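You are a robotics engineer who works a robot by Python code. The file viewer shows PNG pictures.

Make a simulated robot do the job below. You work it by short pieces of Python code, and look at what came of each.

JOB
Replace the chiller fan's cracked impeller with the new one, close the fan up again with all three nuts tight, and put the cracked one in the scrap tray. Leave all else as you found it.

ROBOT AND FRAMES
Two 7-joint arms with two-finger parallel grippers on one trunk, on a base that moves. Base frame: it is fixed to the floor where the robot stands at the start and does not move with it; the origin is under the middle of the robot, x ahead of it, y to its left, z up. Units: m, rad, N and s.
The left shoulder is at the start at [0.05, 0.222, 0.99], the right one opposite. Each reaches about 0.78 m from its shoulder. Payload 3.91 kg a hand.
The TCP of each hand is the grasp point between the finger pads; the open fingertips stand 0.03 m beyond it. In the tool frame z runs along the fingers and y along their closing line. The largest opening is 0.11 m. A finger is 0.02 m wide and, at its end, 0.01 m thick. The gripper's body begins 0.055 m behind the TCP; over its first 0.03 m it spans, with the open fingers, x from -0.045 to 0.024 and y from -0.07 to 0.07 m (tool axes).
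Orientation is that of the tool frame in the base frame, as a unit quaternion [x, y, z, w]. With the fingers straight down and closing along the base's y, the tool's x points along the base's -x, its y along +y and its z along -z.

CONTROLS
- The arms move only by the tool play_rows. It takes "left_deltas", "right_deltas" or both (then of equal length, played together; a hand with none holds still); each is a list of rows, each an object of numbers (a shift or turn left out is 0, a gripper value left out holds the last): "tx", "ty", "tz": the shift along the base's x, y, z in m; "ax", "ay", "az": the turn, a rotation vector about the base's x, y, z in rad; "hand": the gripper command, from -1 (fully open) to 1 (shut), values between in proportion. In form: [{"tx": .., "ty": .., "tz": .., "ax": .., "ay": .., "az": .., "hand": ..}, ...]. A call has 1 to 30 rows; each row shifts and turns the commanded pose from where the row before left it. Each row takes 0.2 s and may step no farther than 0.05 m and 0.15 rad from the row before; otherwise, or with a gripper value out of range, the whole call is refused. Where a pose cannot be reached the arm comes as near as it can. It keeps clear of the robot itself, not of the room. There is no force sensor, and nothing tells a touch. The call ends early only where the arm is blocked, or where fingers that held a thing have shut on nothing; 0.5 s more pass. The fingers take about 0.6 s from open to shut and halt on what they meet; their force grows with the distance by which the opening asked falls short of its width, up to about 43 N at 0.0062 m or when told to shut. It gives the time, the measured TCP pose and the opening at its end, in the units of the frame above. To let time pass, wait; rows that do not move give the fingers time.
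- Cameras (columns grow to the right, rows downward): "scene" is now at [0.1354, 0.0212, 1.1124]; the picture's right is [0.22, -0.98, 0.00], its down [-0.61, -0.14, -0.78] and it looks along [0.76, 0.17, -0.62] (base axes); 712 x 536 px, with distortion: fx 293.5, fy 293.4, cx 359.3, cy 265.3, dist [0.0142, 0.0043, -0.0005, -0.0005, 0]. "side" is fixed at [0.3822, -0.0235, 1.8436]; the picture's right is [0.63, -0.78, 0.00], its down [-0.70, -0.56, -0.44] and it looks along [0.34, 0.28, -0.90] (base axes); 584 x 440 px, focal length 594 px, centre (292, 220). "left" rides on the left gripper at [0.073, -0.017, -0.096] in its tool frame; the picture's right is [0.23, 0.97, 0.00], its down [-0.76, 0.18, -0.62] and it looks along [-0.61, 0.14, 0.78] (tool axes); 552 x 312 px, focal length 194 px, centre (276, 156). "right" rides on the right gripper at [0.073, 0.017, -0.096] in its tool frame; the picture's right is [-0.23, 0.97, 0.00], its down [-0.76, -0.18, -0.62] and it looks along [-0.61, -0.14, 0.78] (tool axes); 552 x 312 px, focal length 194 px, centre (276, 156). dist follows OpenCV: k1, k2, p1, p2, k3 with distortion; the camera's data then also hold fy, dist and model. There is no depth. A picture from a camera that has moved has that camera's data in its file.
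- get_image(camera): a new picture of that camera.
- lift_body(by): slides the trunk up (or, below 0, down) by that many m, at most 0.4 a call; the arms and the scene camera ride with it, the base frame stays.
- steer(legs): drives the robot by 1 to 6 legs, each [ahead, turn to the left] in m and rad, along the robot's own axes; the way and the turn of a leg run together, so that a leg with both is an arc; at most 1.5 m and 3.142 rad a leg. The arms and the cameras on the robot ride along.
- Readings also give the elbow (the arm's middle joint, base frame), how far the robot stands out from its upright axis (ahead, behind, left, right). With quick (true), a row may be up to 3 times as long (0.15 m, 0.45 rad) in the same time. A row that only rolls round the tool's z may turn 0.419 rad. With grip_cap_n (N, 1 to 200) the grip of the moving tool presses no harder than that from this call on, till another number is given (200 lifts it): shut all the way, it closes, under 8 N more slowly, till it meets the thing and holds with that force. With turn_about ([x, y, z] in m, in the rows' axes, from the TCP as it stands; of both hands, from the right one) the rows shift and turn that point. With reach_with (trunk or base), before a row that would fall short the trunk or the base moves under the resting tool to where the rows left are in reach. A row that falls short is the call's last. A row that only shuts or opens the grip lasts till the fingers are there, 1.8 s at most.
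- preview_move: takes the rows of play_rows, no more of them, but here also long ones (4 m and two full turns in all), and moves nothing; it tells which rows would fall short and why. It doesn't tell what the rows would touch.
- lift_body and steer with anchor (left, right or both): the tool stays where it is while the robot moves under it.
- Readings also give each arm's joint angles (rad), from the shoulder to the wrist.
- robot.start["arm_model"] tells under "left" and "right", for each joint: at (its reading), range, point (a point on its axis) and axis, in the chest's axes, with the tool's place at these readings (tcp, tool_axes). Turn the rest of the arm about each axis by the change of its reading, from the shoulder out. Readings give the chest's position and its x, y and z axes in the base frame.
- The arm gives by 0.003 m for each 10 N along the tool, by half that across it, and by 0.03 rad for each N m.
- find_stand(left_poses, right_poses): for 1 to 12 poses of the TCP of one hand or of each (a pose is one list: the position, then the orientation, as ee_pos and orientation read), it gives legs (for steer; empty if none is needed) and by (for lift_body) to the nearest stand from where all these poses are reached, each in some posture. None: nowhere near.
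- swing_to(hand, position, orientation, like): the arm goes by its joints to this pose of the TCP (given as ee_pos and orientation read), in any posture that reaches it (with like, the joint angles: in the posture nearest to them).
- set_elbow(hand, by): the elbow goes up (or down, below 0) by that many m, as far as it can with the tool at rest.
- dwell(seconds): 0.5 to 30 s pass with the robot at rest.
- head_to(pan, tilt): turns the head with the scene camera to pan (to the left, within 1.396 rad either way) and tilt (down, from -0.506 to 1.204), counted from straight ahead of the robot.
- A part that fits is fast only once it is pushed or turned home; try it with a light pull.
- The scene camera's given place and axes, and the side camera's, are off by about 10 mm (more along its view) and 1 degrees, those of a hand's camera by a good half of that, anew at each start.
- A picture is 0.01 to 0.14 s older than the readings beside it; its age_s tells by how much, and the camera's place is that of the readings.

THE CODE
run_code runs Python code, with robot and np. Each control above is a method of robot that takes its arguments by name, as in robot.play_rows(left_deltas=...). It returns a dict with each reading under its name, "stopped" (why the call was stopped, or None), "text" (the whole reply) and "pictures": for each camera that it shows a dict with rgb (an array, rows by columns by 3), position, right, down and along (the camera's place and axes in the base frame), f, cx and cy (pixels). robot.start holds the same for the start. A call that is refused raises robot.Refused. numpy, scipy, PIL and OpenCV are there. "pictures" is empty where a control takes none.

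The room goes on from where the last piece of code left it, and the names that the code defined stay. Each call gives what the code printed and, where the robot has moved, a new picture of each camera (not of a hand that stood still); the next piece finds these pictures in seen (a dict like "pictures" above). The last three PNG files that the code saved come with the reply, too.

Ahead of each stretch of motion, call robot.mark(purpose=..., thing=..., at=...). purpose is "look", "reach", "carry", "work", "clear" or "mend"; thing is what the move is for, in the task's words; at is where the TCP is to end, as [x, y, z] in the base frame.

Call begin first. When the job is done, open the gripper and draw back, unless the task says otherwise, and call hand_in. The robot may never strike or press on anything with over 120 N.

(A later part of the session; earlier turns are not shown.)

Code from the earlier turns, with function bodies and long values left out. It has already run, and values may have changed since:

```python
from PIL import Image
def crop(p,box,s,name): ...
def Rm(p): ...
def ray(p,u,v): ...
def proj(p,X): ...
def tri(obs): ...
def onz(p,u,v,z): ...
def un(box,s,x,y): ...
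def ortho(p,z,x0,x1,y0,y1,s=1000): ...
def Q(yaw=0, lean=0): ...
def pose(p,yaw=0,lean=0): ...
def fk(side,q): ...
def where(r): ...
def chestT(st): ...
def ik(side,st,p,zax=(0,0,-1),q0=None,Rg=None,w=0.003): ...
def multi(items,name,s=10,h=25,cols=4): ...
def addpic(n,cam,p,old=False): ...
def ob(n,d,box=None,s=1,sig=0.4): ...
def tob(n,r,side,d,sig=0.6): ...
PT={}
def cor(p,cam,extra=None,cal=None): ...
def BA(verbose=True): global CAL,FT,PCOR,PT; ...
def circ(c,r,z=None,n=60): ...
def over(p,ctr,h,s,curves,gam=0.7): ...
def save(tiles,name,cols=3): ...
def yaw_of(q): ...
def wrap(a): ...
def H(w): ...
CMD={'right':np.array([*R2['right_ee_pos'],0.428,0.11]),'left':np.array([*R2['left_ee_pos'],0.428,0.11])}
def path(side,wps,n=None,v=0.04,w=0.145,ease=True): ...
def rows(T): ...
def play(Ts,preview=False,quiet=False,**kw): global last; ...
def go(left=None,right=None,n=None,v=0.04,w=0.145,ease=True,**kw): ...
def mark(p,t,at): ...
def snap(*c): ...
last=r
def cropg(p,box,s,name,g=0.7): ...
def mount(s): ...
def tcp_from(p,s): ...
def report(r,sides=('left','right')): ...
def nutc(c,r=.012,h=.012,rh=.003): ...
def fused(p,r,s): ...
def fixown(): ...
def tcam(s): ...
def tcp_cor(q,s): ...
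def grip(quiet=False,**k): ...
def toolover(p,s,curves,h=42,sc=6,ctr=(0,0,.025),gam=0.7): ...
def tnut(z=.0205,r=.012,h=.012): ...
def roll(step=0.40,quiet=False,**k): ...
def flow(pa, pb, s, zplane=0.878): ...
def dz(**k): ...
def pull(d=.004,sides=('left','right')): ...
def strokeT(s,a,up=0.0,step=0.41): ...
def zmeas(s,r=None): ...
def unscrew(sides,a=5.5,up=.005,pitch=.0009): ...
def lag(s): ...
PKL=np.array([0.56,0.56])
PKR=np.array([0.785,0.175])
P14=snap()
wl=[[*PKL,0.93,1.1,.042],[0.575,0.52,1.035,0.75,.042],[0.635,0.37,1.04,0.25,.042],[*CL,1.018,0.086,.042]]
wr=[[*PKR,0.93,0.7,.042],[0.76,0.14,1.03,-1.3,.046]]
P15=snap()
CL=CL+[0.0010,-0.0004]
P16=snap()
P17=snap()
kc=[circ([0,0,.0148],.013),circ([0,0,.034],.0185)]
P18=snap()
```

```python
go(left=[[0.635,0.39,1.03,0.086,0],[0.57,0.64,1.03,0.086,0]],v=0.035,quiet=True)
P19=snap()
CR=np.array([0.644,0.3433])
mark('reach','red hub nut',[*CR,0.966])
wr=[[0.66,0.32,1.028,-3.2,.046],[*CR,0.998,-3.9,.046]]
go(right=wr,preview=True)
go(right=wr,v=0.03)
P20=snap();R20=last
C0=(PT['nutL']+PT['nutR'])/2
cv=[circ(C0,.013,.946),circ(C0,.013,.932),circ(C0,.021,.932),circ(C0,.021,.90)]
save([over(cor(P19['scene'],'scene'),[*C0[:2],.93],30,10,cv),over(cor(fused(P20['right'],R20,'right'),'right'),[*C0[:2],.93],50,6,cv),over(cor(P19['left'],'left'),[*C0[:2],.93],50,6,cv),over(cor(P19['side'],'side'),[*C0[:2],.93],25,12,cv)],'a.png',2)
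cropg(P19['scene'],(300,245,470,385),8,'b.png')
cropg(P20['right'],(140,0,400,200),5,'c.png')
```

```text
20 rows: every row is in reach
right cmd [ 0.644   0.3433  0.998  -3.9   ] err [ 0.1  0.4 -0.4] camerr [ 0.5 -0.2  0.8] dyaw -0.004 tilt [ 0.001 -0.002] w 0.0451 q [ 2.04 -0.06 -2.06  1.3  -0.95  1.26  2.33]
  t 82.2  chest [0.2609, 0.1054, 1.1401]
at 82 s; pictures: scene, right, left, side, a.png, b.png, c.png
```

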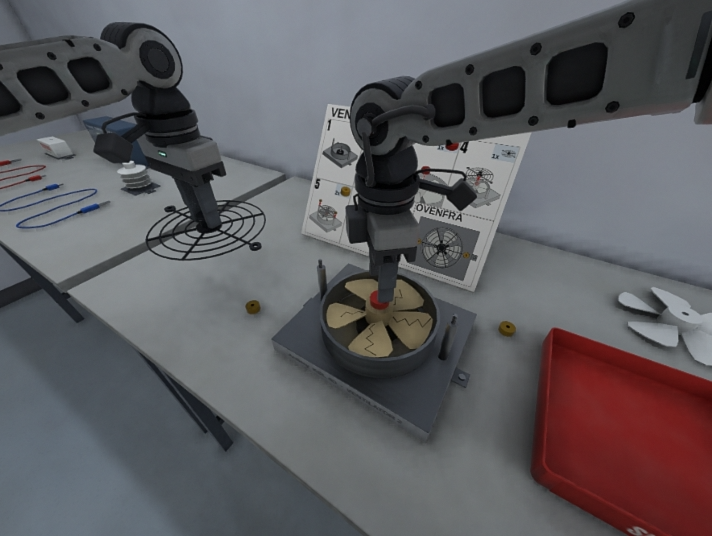

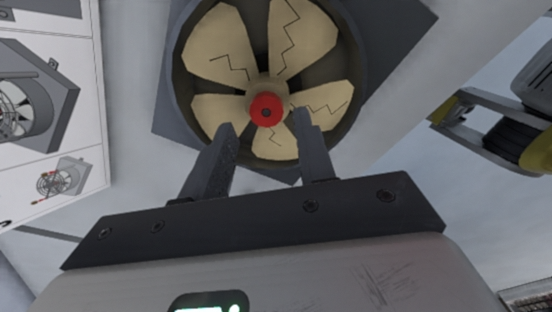

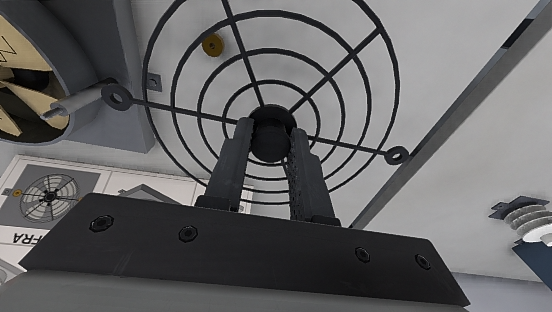

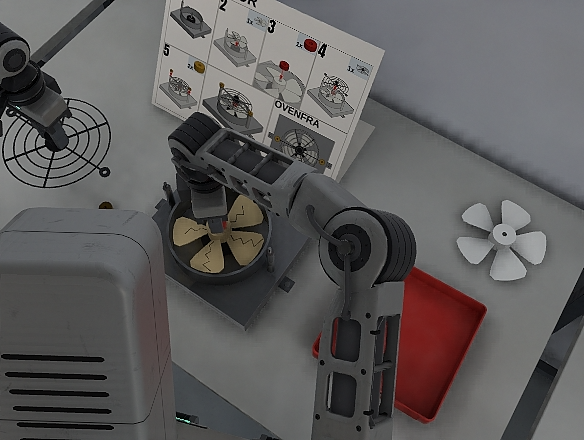

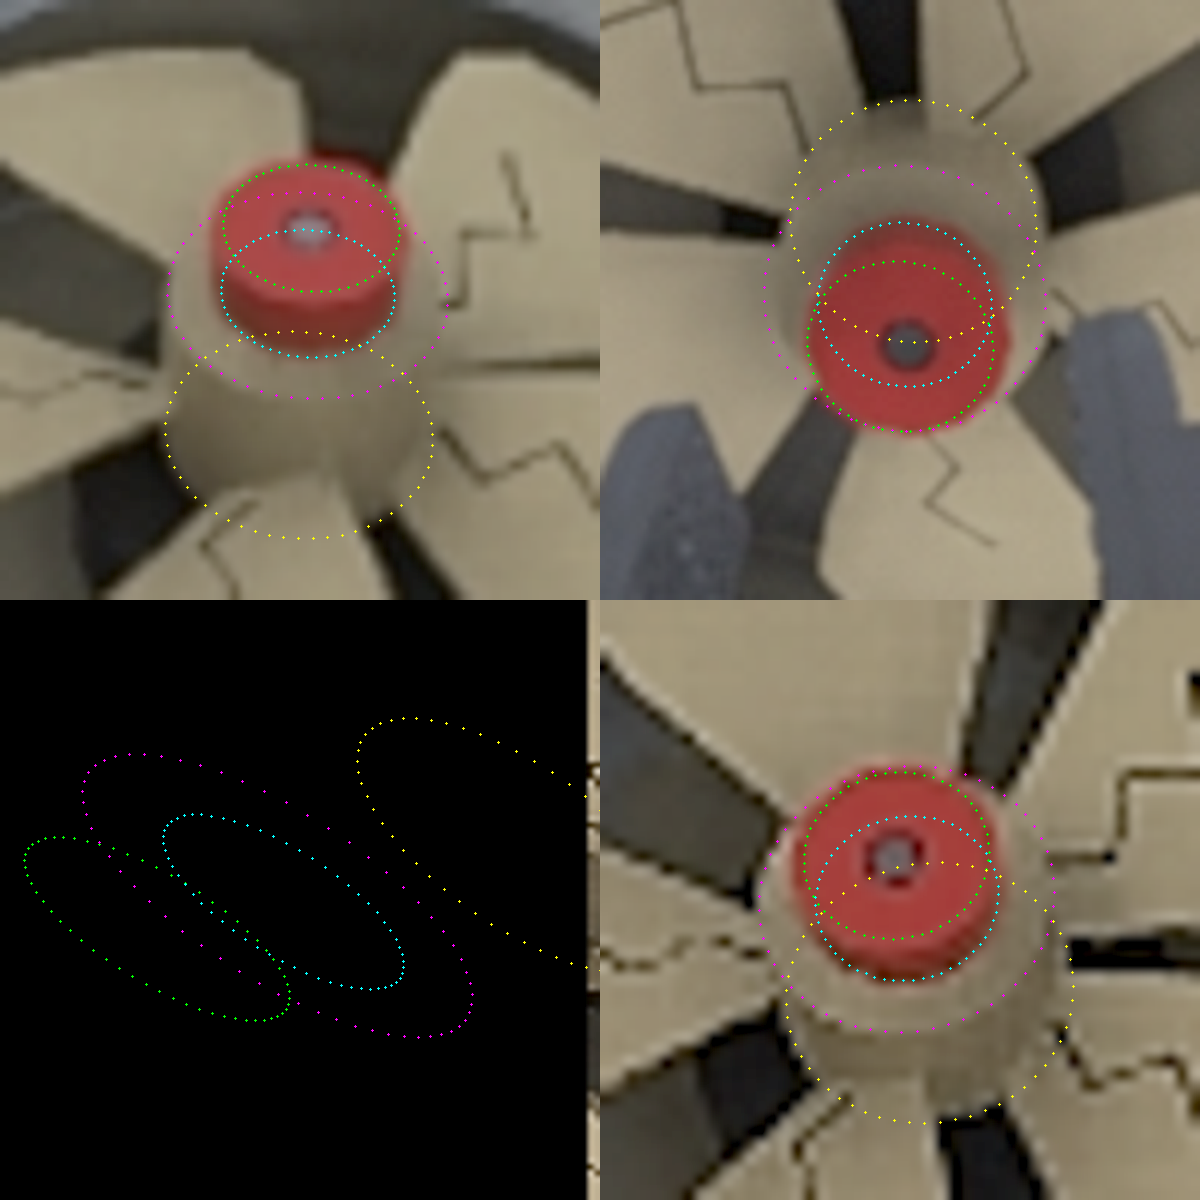

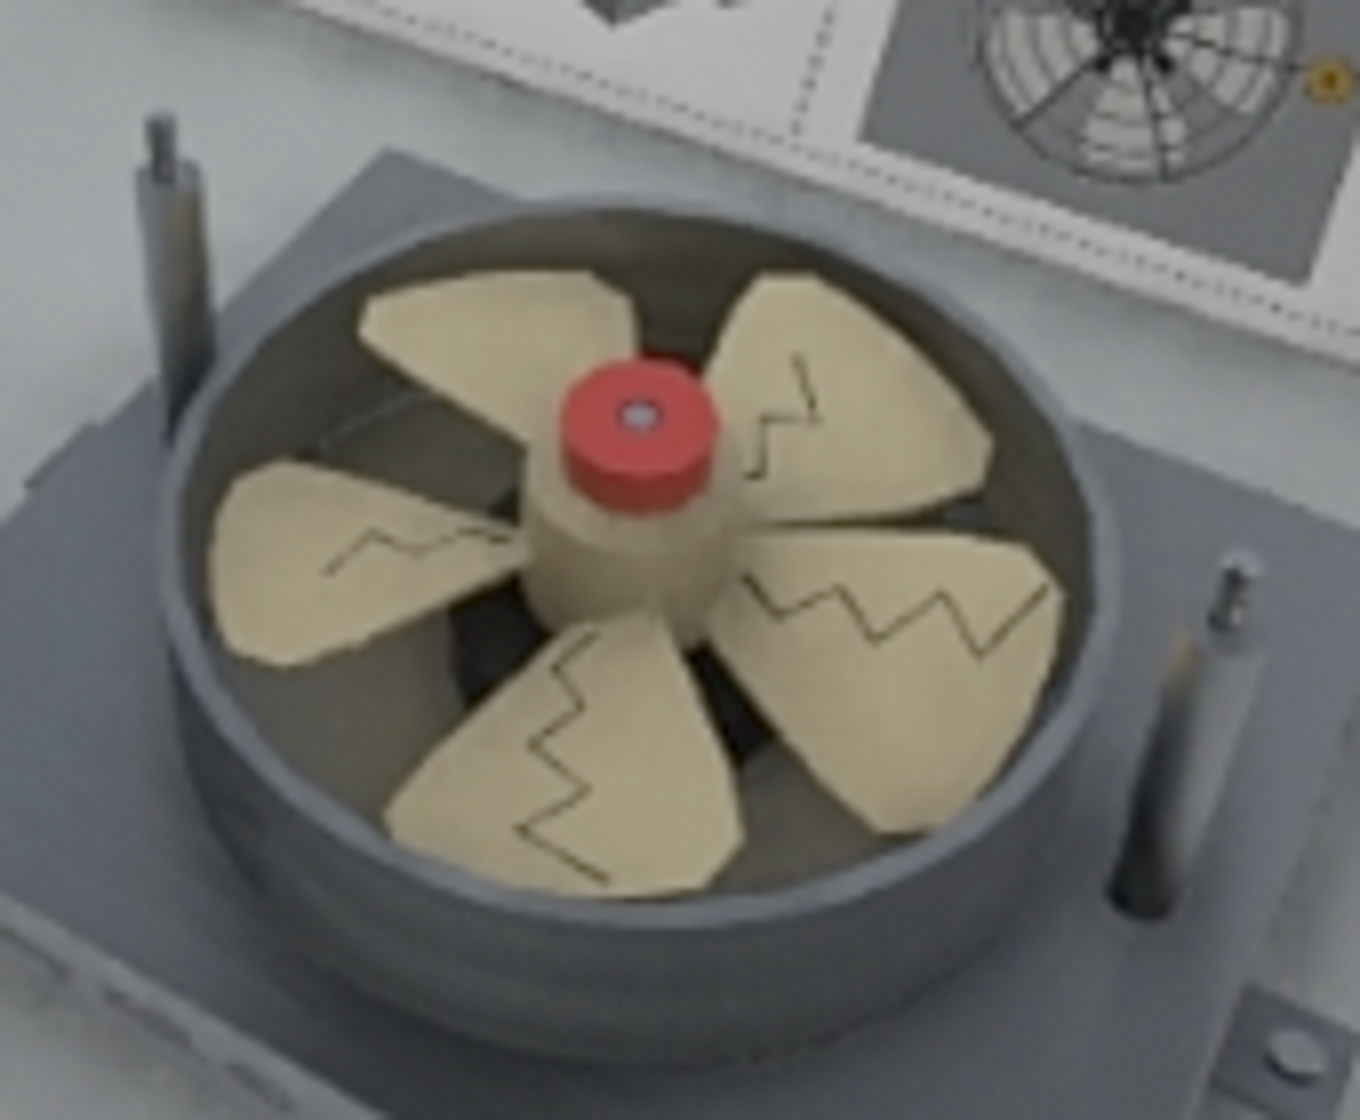

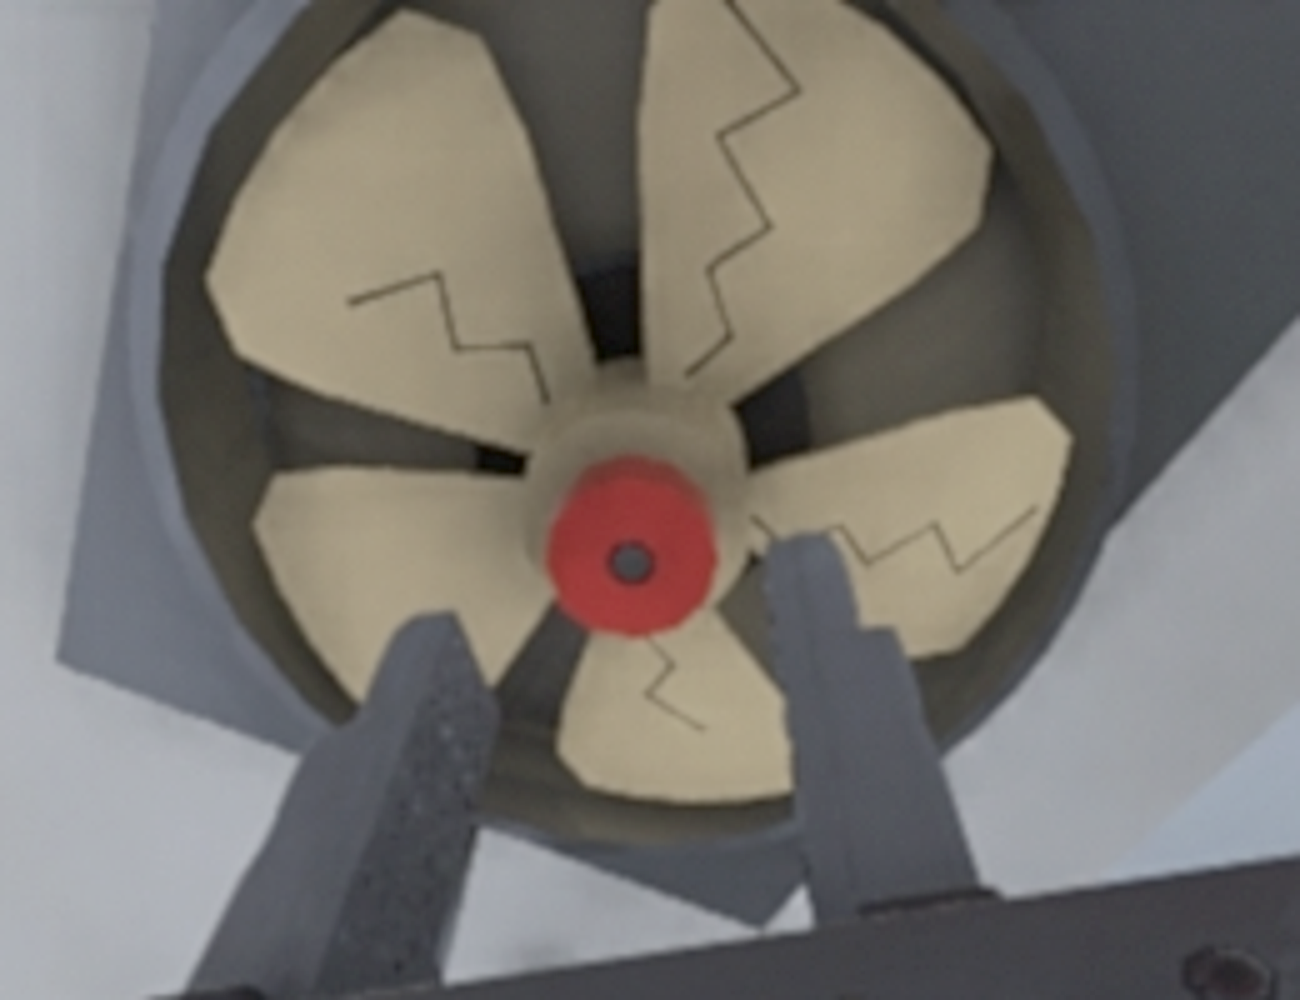

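```python
def intool(s,uv,z): return onz(tcam(s),*uv,z)
def woff(s,uv,z):
    t=intool(s,uv,z);return Q(CMD[s][3]).apply(t)[:2]
o=woff('right',un((140,0),5,630,562),0.998-0.9455);print('offset',o)
CR=CR+o*0.8
go(right=[[*CR,0.9662,-4.1,.044]],v=0.012,quiet=True)
P21=snap()
grip(right=0)
P22=snap()
mark('work','red hub nut',[*CR,0.975])
go(right=[[*CR,0.9662,-3.85,0]],w=0.07)
P23=snap()
rn=tnut(r=.0143)
save([toolover(Pp['right'],'right',rn,h=36,sc=6) for Pp in(P21,P22,P23)],'a.png')
Image.fromarray(flow(P22['scene'],P23['scene'],0)[220:390,290:480]).resize((1140,1020),Image.BICUBIC).point(lambda x:255*(x/255)**.6).save('b.png')
```

```text
offset [ 0.0001 -0.0003]
right cmd [ 0.6441  0.343   0.9662 -4.1   ] err [ 0.1  2.4 -0.9] camerr [ 0.5  1.  -0.6] dyaw 0.001 tilt [0.001 0.002] w 0.0276 q [ 2.02 -0.08 -2.14  1.33 -0.93  1.16  2.52]
  t 84.1  chest [0.2603, 0.1054, 1.1405]
right cmd [ 0.6441  0.343   0.9662 -3.85  ] err [ 0.1  2.4 -0.8] camerr [ 0.3  1.6 -0.6] dyaw -0.003 tilt [0.003 0.001] w 0.0276 q [ 2.   -0.07 -2.11  1.33 -0.98  1.18  2.3 ]
  t 85.5  chest [0.2595, 0.1063, 1.1397]
at 86 s; pictures: scene, right, side, a.png, b.png
```

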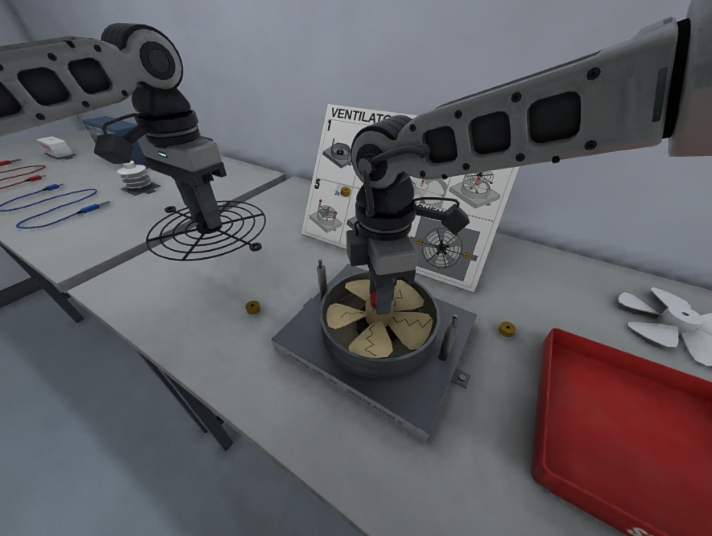

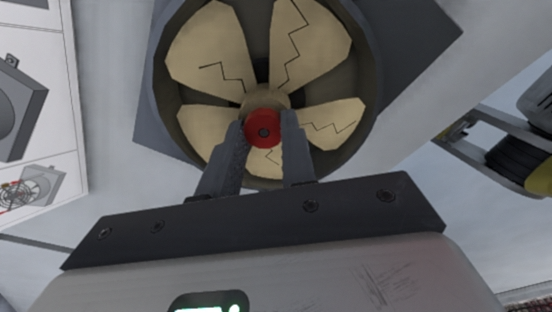

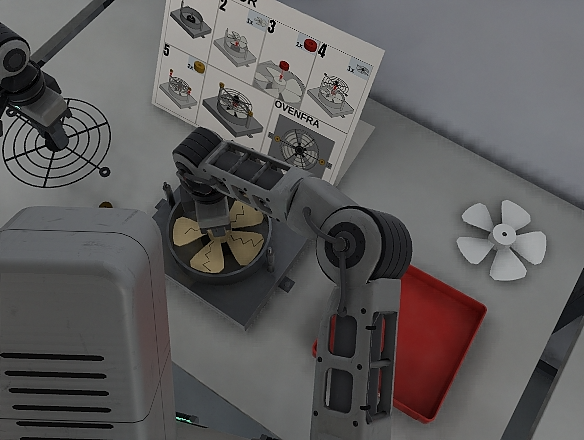

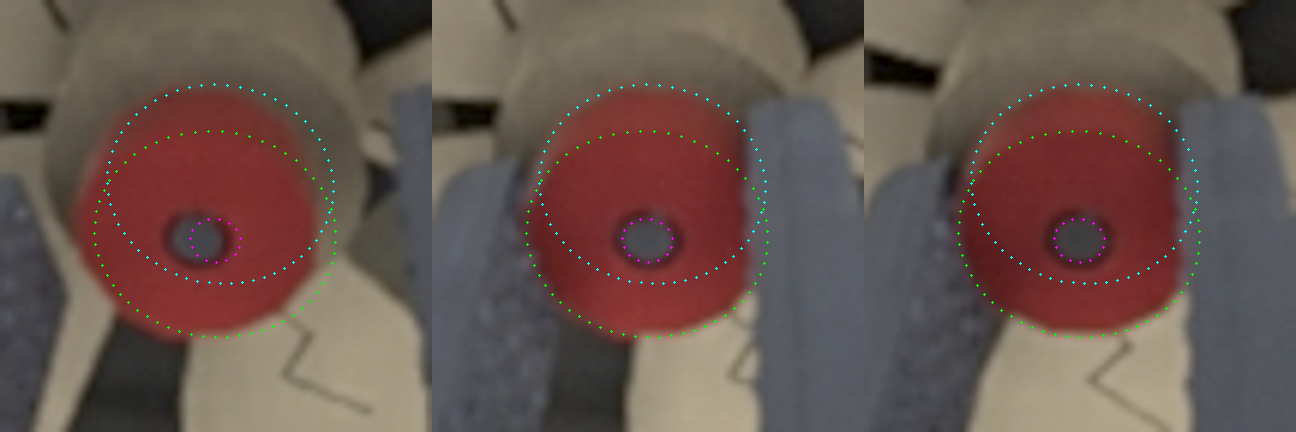

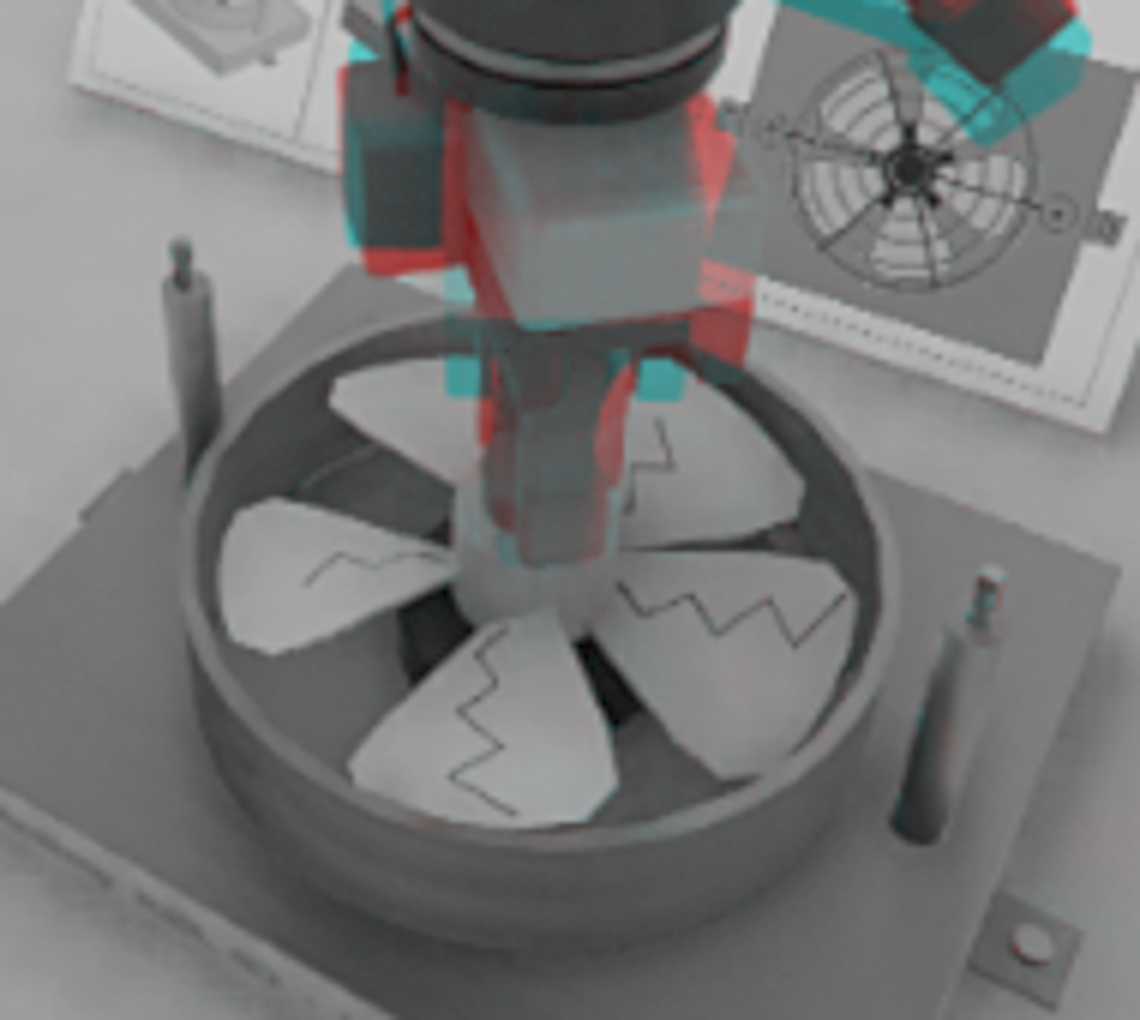

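```python
print('P21 tcp',tcp_from(P21['right'],'right')[0]-[*CR,0.9662])
T=strokeT('right',5.25,0.0);T[1:,:2]+=[0.0003,0.0008];CR=CR+[0.0003,0.0008]
play({'right':T});UP=0.0;WO=0.040
NS=1;hist=[]
for i in range(3):
    pb,pe=unscrew(('right',),pitch=.0011);UP=.005;NS+=1;hist.append((pb,pe))
    L=lag('right');print(NS,L)
    if L>-0.002: break
save([toolover(h[j]['right'],'right',rn,h=36,sc=6) for j in(0,1) for h in hist],'a.png',len(hist))
```

```text
P21 tcp [-0.0018 -0.0012 -0.0007]
right cmd [0.6444 0.3438 0.9662 1.4   ] err [-0.1  1.   0.8] camerr [-0.  -0.   2.4] dyaw 0.001 tilt [-0.     0.001] w 0.0275 q [ 1.7   0.03 -1.69  1.32 -1.42  1.5  -2.84]
  t 88.9  chest [0.2604, 0.1054, 1.1387]
right cmd [0.6444 0.3438 0.9723 1.4   ] err [ 1.4 -0.1 -4.2] camerr [ 1.1  0.4 -3. ] dyaw 0.003 tilt [0.001 0.002] w 0.0273 q [ 1.7   0.03 -1.68  1.32 -1.42  1.5  -2.84]
  t 97.3  chest [0.2614, 0.1061, 1.1386]
2 -0.0035845790956419155
right cmd [0.6444 0.3438 0.9734 1.4   ] err [ 0.7  0.6 -4.7] camerr [ 0.4 -0.9 -4.5] dyaw 0.004 tilt [-0.001 -0.   ] w 0.0272 q [ 1.69  0.03 -1.67  1.32 -1.43  1.51 -2.84]
  t 105.8  chest [0.261, 0.1066, 1.1401]
3 -0.004622823680499377
right cmd [0.6444 0.3438 0.9745 1.4   ] err [ 0.2  1.3 -3.3] camerr [-0.3  0.6 -1.7] dyaw 0.002 tilt [0.002 0.004] w 0.0269 q [ 1.7   0.03 -1.66  1.32 -1.43  1.51 -2.84]
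  t 114.2  chest [0.2618, 0.1055, 1.1388]
4 -0.0024940247187330566
at 114 s; pictures: scene, right, side, a.png
```

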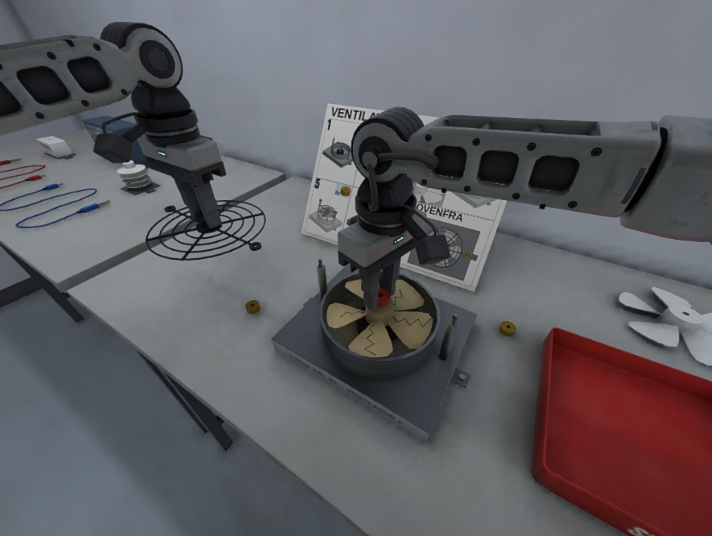

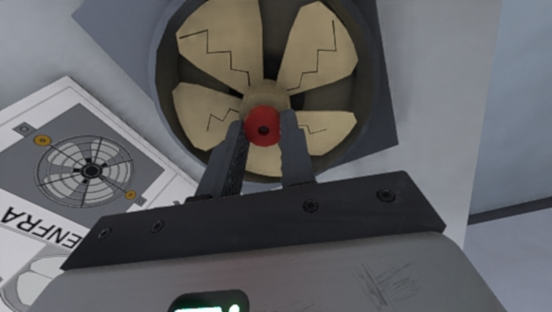

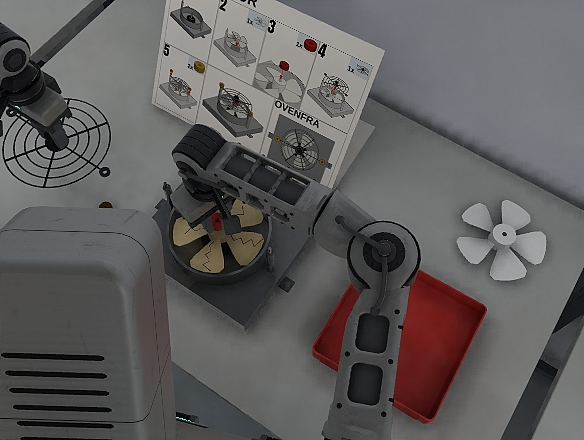

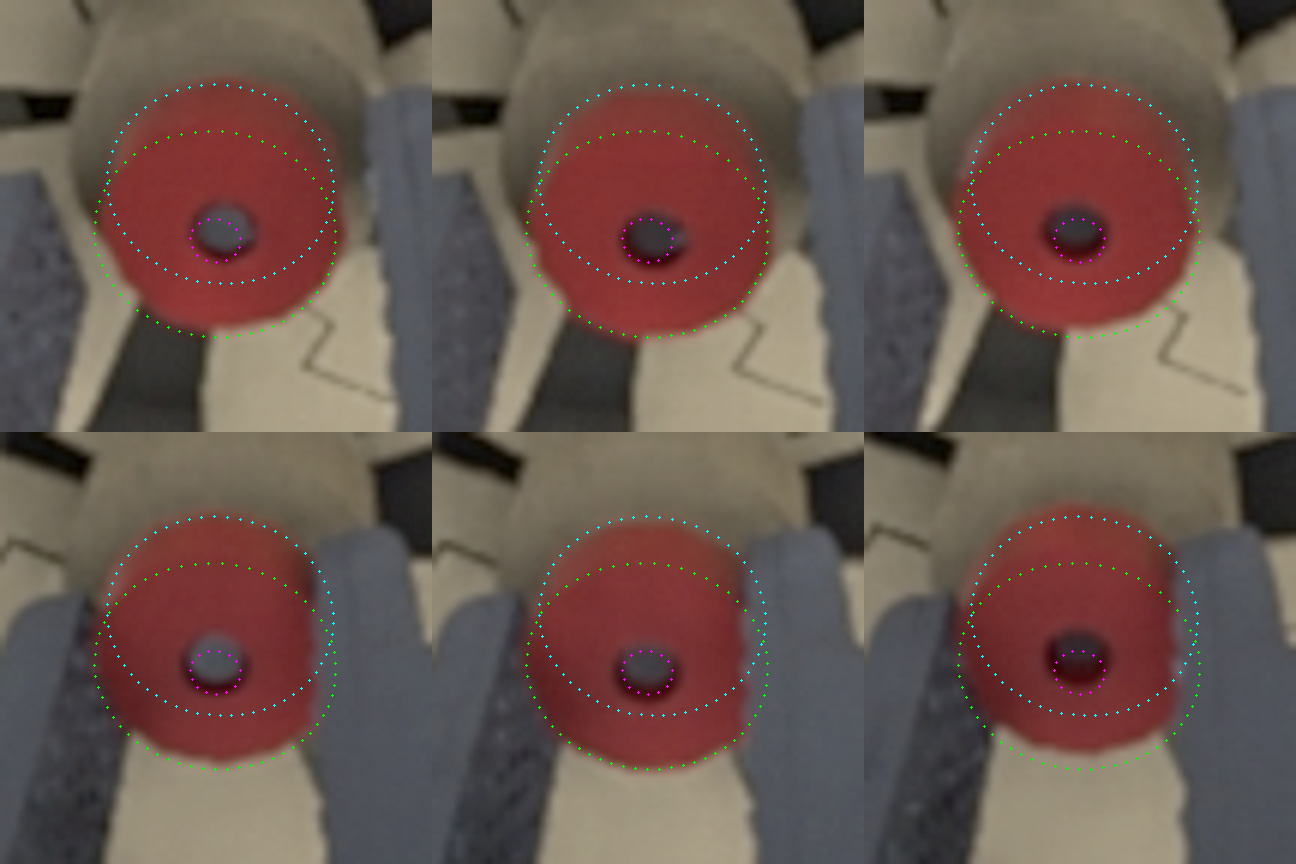

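```python
pb,pe=unscrew(('right',),pitch=.0003);NS+=1;hist.append((pb,pe));print(lag('right'))
save([toolover(h['right'],'right',rn,h=36,sc=6) for h in(hist[-2][1],pb,pe)],'a.png')
Image.fromarray(flow(hist[-2][1]['scene'],pe['scene'],0)[220:390,290:480]).resize((1140,1020),Image.BICUBIC).point(lambda x:255*(x/255)**.6).save('b.png')
```

```text
right cmd [0.6444 0.3438 0.9748 1.4   ] err [ 1.   0.9 -0.5] camerr [-0.7  2.7 -0.6] dyaw 0.002 tilt [0.001 0.   ] w 0.0269 q [ 1.7   0.03 -1.66  1.31 -1.42  1.52 -2.84]
  t 122.4  chest [0.261, 0.1053, 1.1395]
-0.0005391498386231319
at 122 s; pictures: scene, side, a.png, b.png
```

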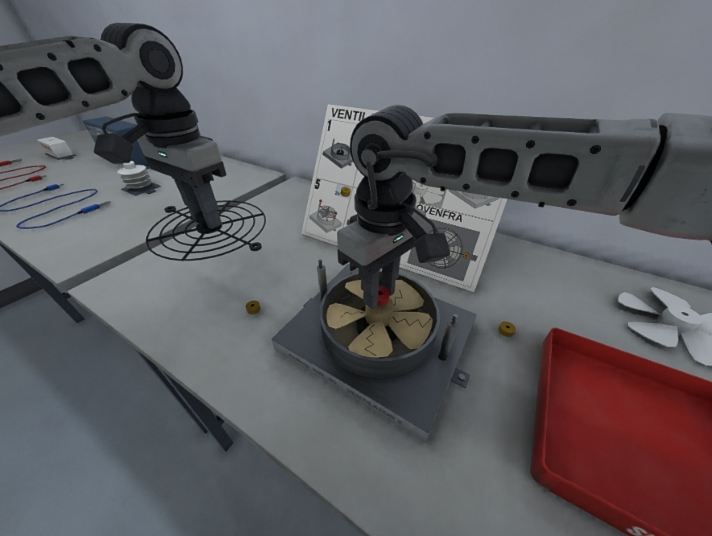

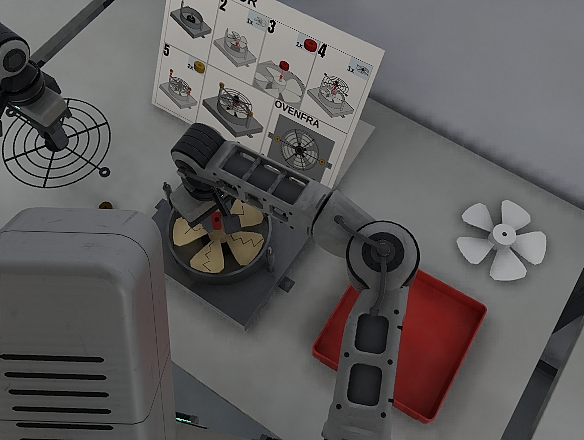

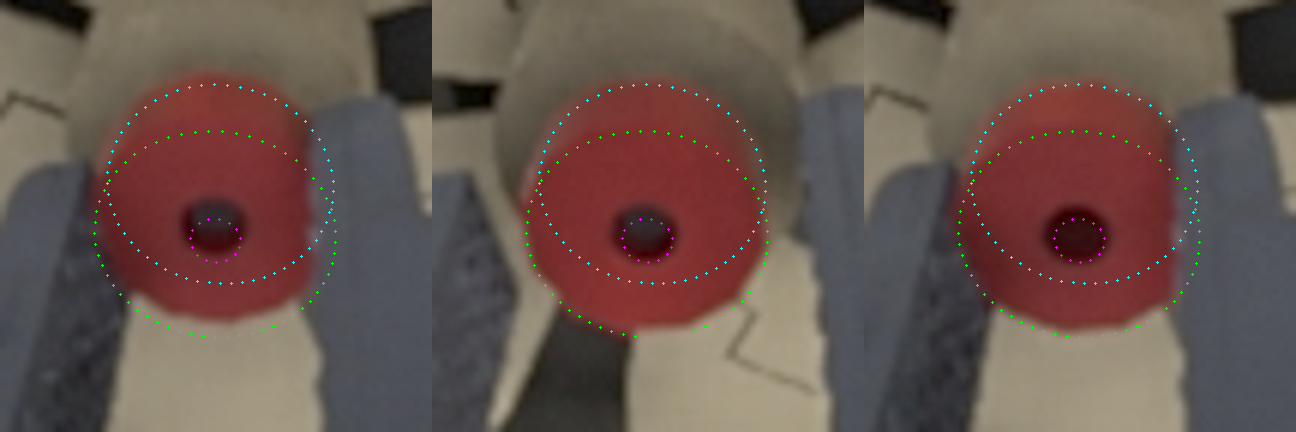

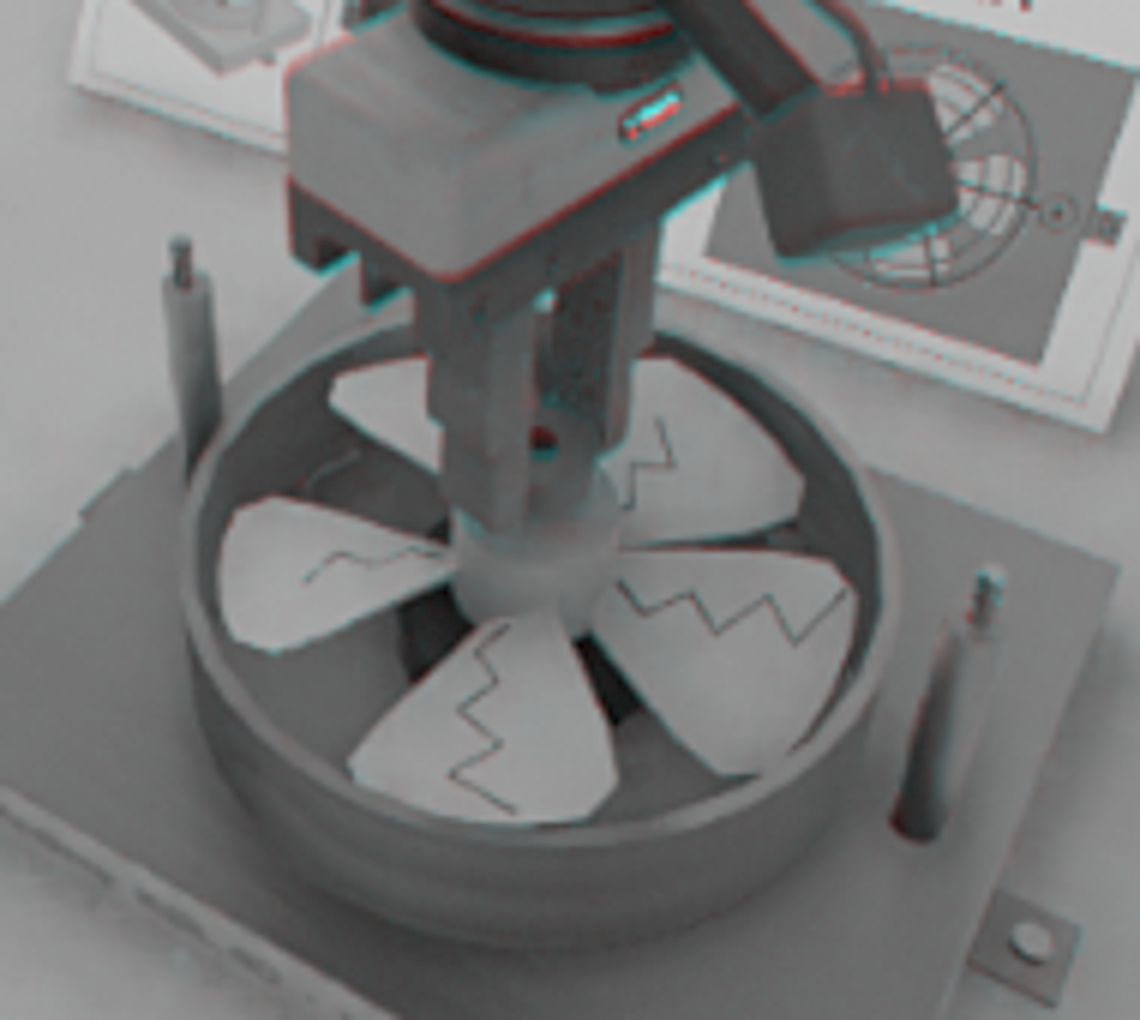

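```python
PKH=np.array([0.70,0.16])
mark('carry','red hub nut',[*PKH,0.884])
go(right=[[*CR,0.997,1.4,0]],v=0.008)
P24=snap();R24=last
assert last['right_width']>0.02 and lag('right')>-0.003
go(right=[[0.655,0.30,1.025,1.4,0],[0.693,0.18,1.02,1.4,0],[*PKH,0.95,1.4,0],[*PKH,0.8845,1.4,0]],v=0.025)
P25=snap()
save([toolover(h['right'],'right',rn,h=36,sc=6) for h in(P24,P25)],'a.png')
cropg(P24['right'],(140,0,400,200),5,'b.png')
cropg(P25['scene'],(300,245,470,385),8,'c.png')
```

```text
right cmd [0.6444 0.3438 0.997  1.4   ] err [1.3 1.3 1.6] camerr [0.2 1.6 1.7] dyaw -0.004 tilt [ 0.001 -0.   ] w 0.0269 q [ 1.74  0.03 -1.64  1.3  -1.4   1.56 -2.85]
  t 123.5  chest [0.2611, 0.1054, 1.1395]
right cmd [0.7    0.16   0.8845 1.4   ] err [-1.3 -0.6  0.1] camerr [-1.7 -0.9  0.1] dyaw -0.001 tilt [ 0.001 -0.   ] w 0.0269 q [ 1.56  0.65 -1.78  1.83 -1.63  1.37 -2.92]
  t 127.6  chest [0.2611, 0.1054, 1.14]
at 128 s; pictures: scene, right, side, a.png, b.png, c.png
```

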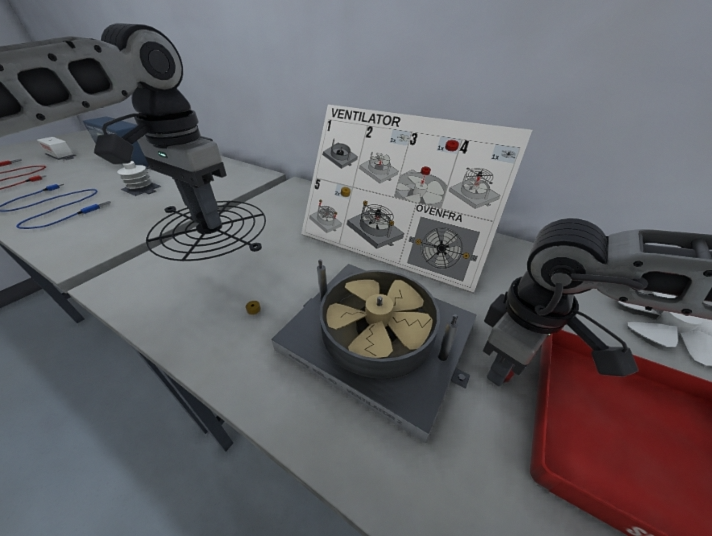

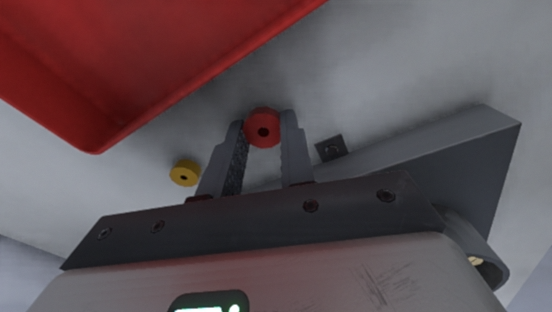

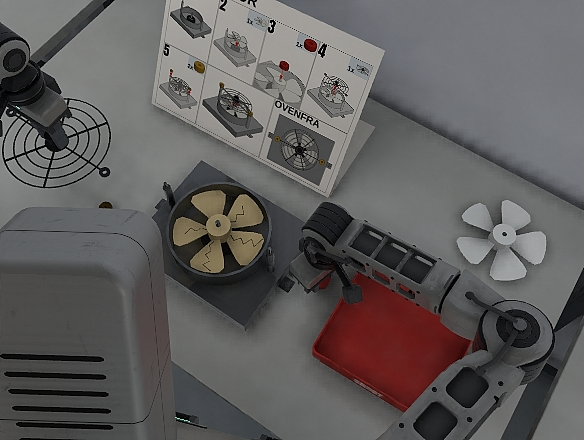

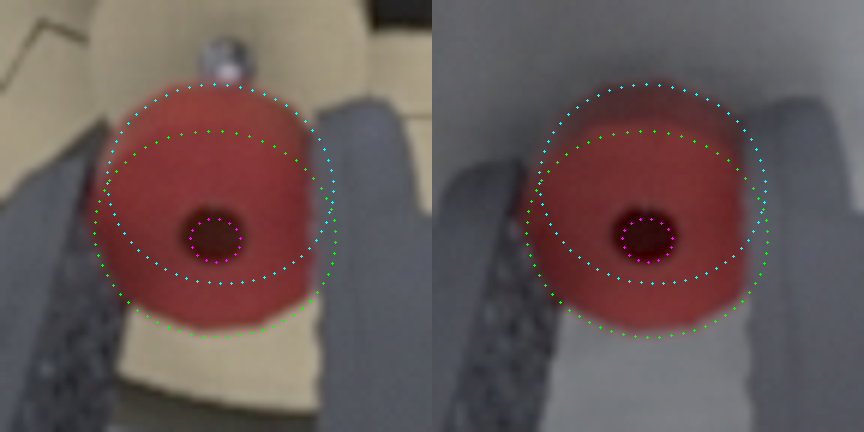

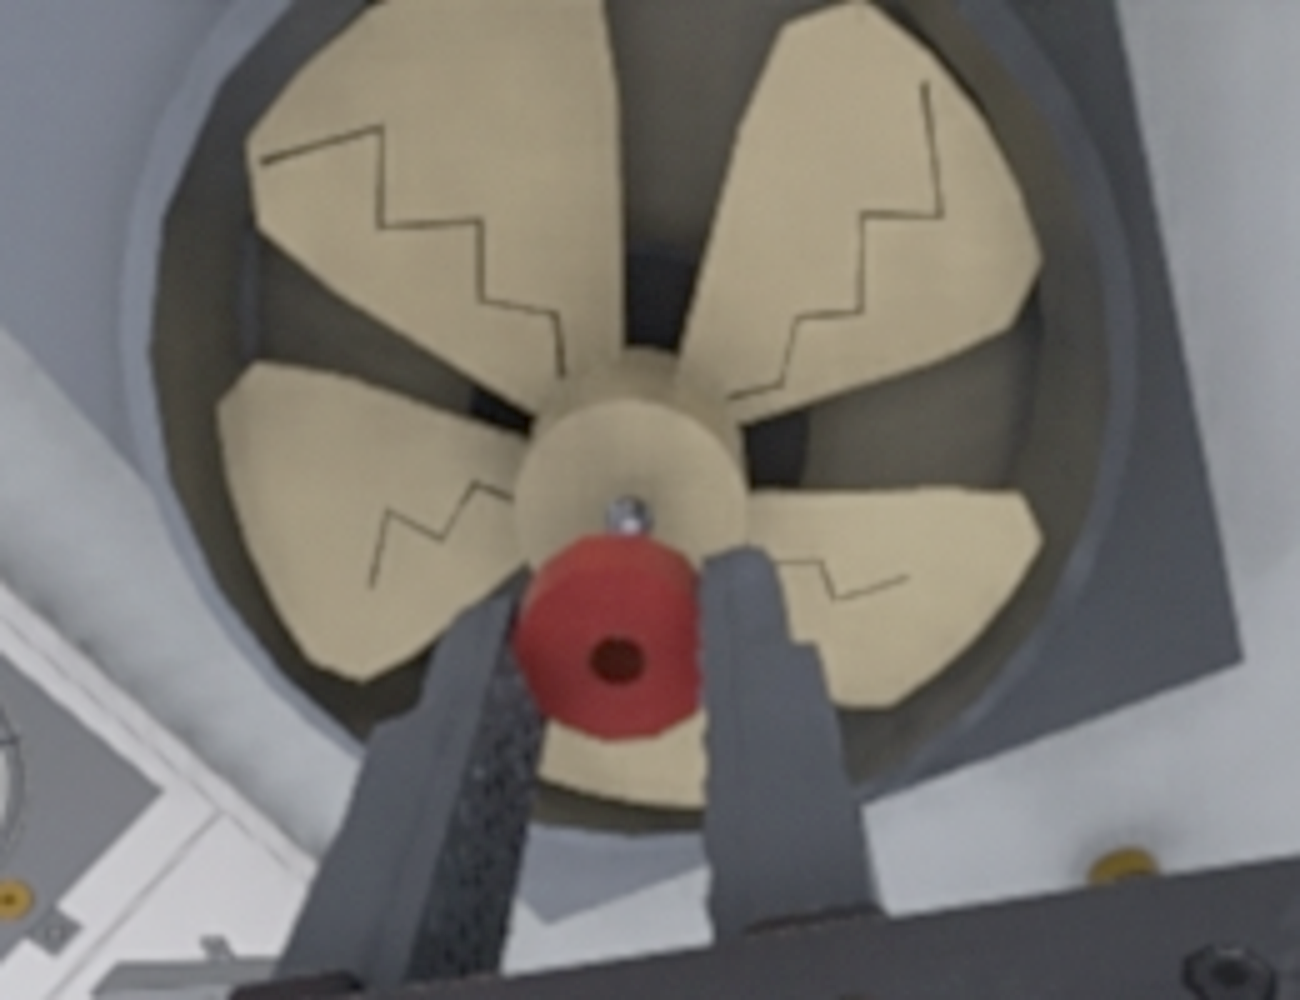

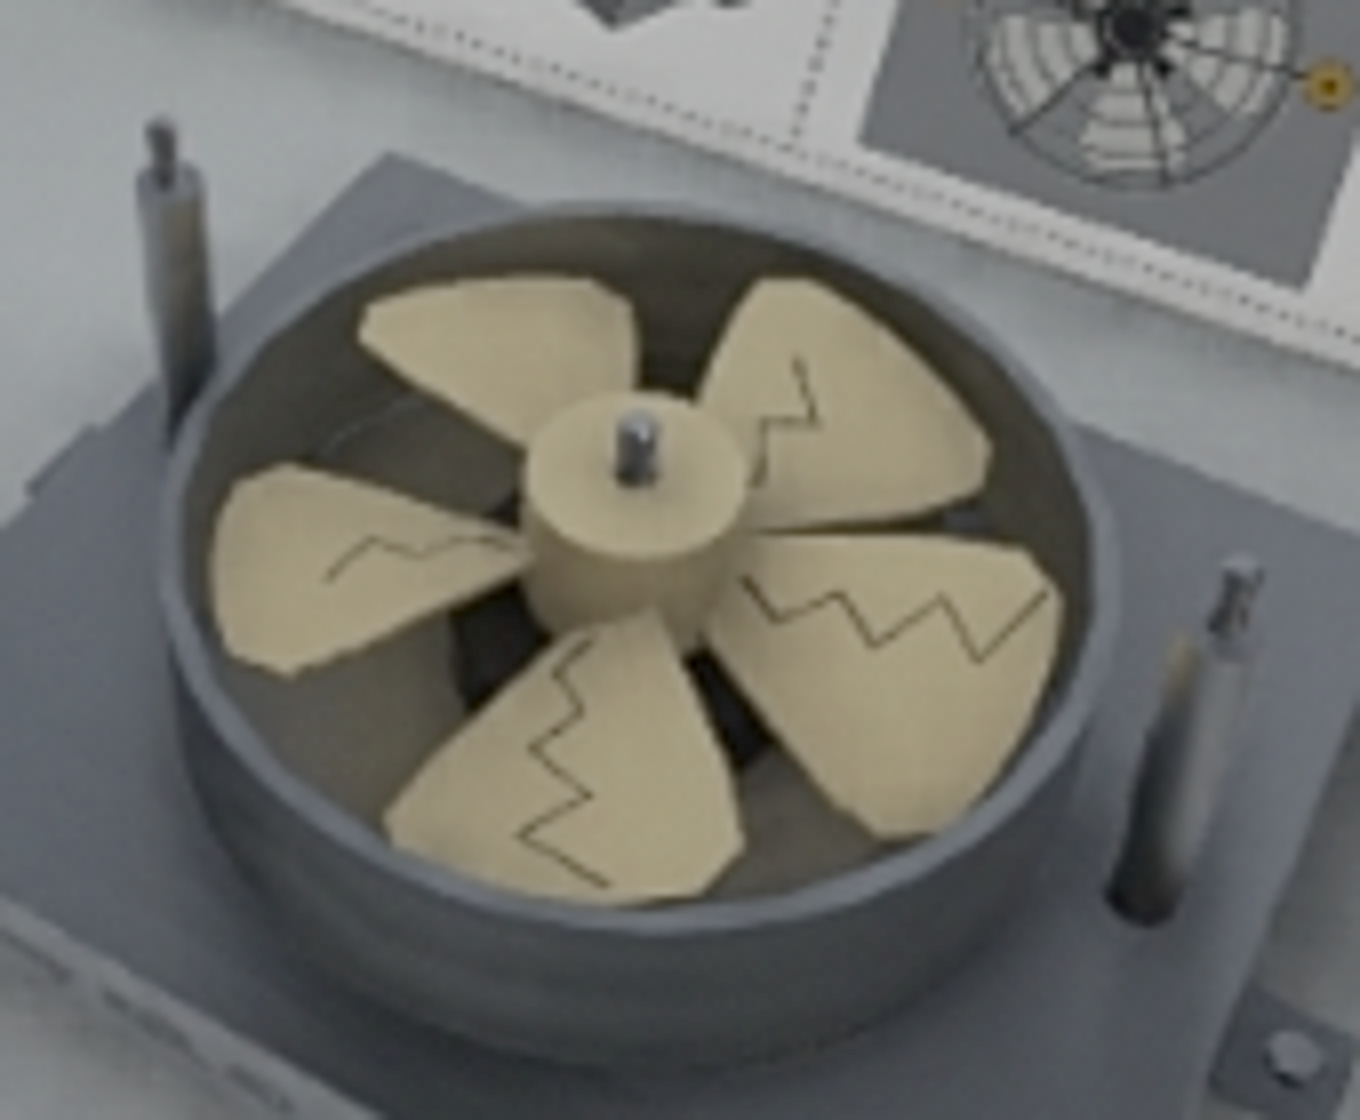

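```python
s25=cor(P25['scene'],'scene');r24=cor(fused(P24['right'],R24,'right'),'right');r20=cor(fused(P20['right'],R20,'right'),'right')
def pol(X): return np.round([np.hypot(*(X[:2]-C0[:2])),np.arctan2(X[1]-C0[1],X[0]-C0[0]),X[2]],4)
for a,b,c in [((517,833),(940,215),(800,92)),((530,748),(860,312),(772,228)),((978,662),(380,128),(960,570)),((1046,594),(262,162),(1036,510)),((1027,547),(258,225),None),((1063,592),(246,143),None),((385,820),(1040,258),(993,152)),((288,465),(1022,492),(235,352)),((812,280),(362,683),None)]:
    o=[(s25,un((300,245),8,*a)),(r24,un((140,0),5,*b))]+([(r20,un((140,0),5,*c))] if c else [])
    X,e=tri(o);print(pol(X),e)
def oncyl(p,uv,c,r):
    o,d=ray(p,*uv);a=d[:2]@d[:2];b=2*d[:2]@(o[:2]-c[:2]);cc=(o[:2]-c[:2])@(o[:2]-c[:2])-r*r
    return o+d*(-b-np.sqrt(b*b-4*a*cc))/(2*a)
print('root high',pol(oncyl(s25,un((300,245),8,655,605),C0,.021)),'hub bottom',pol(oncyl(s25,un((300,245),8,692,650),C0,.021)),'hub top',pol(oncyl(s25,un((300,245),8,636,556),C0,.021)))
print('shaft top',tri([(s25,un((300,245),8,638,421)),(r20,un((140,0),5,630,562))]))
print('shroud',pol(oncyl(s25,un((300,245),8,640,932),C0,.089)))
d0=PCOR['d0']
for uv in [(313,348),(433,420),(487,307),(374,247)]: print('tray',onz(d0,*uv,0.888))
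print('imp',onz(d0,*un((440,185),8,515,392),0.879),tri([(d0,un((440,185),8,515,392)),(cor(P20['scene'],'scene'),(685,313.3))]))
multi([(P20['scene'],(680,318))],'a.png',h=32,s=10)
```

```text
[ 0.0505 -2.4145  0.8958] [0.0277, 0.0327, 0.0587]
[ 0.0347 -2.5679  0.8864] [0.0185, 0.0246, 0.0413]
[ 0.0659 -1.8854  0.9789] [0.0242, 0.0155, 0.024]
[ 0.0708 -1.7786  0.9926] [0.0232, 0.0164, 0.0186]
[ 0.0741 -1.0488  0.9201] [0.0001, 0.0001]
[ 0.0807 -1.1613  0.9187] [0.0, 0.0]
[ 0.0673 -2.6328  0.9229] [0.0371, 0.0259, 0.0619]
[0.021  2.9298 0.9766] [0.0503, 0.0374, 0.0805]
[0.0601 0.0377 0.9386] [0.0045, 0.0045]
root high [ 0.021  -2.3733  0.918 ] hub bottom [ 0.021  -1.9689  0.9015] hub top [ 0.021  -2.5687  0.9319]
shaft top (array([0.6442, 0.3438, 0.9453]), [0.0006, 0.0006])
shroud [ 0.089  -2.5443  0.9184]
tray [0.5879 0.0923 0.888 ]
tray [ 0.6157 -0.1213  0.888 ]
tray [ 0.8264 -0.0934  0.888 ]
tray [0.7967 0.1184 0.888 ]
imp [ 0.9691 -0.0475  0.879 ] (array([ 0.9692, -0.0476,  0.8787]), [0.0002, 0.0002])
at 128 s; pictures: a.png
```

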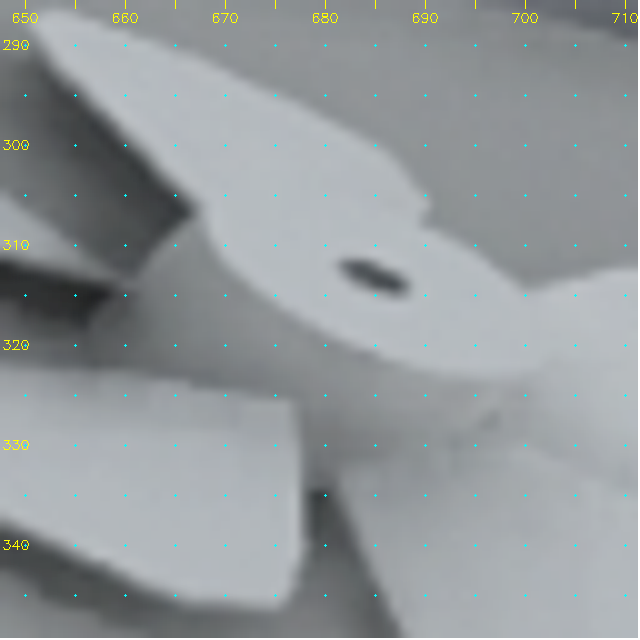

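```python
mark('clear','red hub nut',[*PKH,0.95])
grip(right=.044,quiet=True)
P26=snap()
YI=0.9
mark('reach','cracked impeller',[*CR,0.952])
wr=[[*PKH,0.95,1.4,.044],[0.693,0.18,1.02,1.3,.05],[0.652,0.315,1.022,1.0,.058],[*CR,0.985,YI,.058]]
go(right=wr,v=0.03)
P27=snap();R27=last
def hubc(zt): return [circ([0,0,zt],.021),circ([0,0,zt+.03],.021),circ([0,0,zt-.0133],.003,n=16)]
save([toolover(P26['right'],'right',rn,h=45,sc=7),toolover(P27['right'],'right',hubc(.985-.932),h=45,sc=7,ctr=(0,0,.05))],'a.png')
```

```text
right cmd [0.6444 0.3438 0.985  0.9   ] err [1.1 0.7 1.1] camerr [-0.7 -0.7  0.5] dyaw 0.002 tilt [ 0.002 -0.004] w 0.0568 q [ 1.73  0.03 -1.66  1.31 -1.4   1.53 -2.35]
  t 131.8  chest [0.2611, 0.1053, 1.1399]
at 132 s; pictures: scene, right, side, a.png
```

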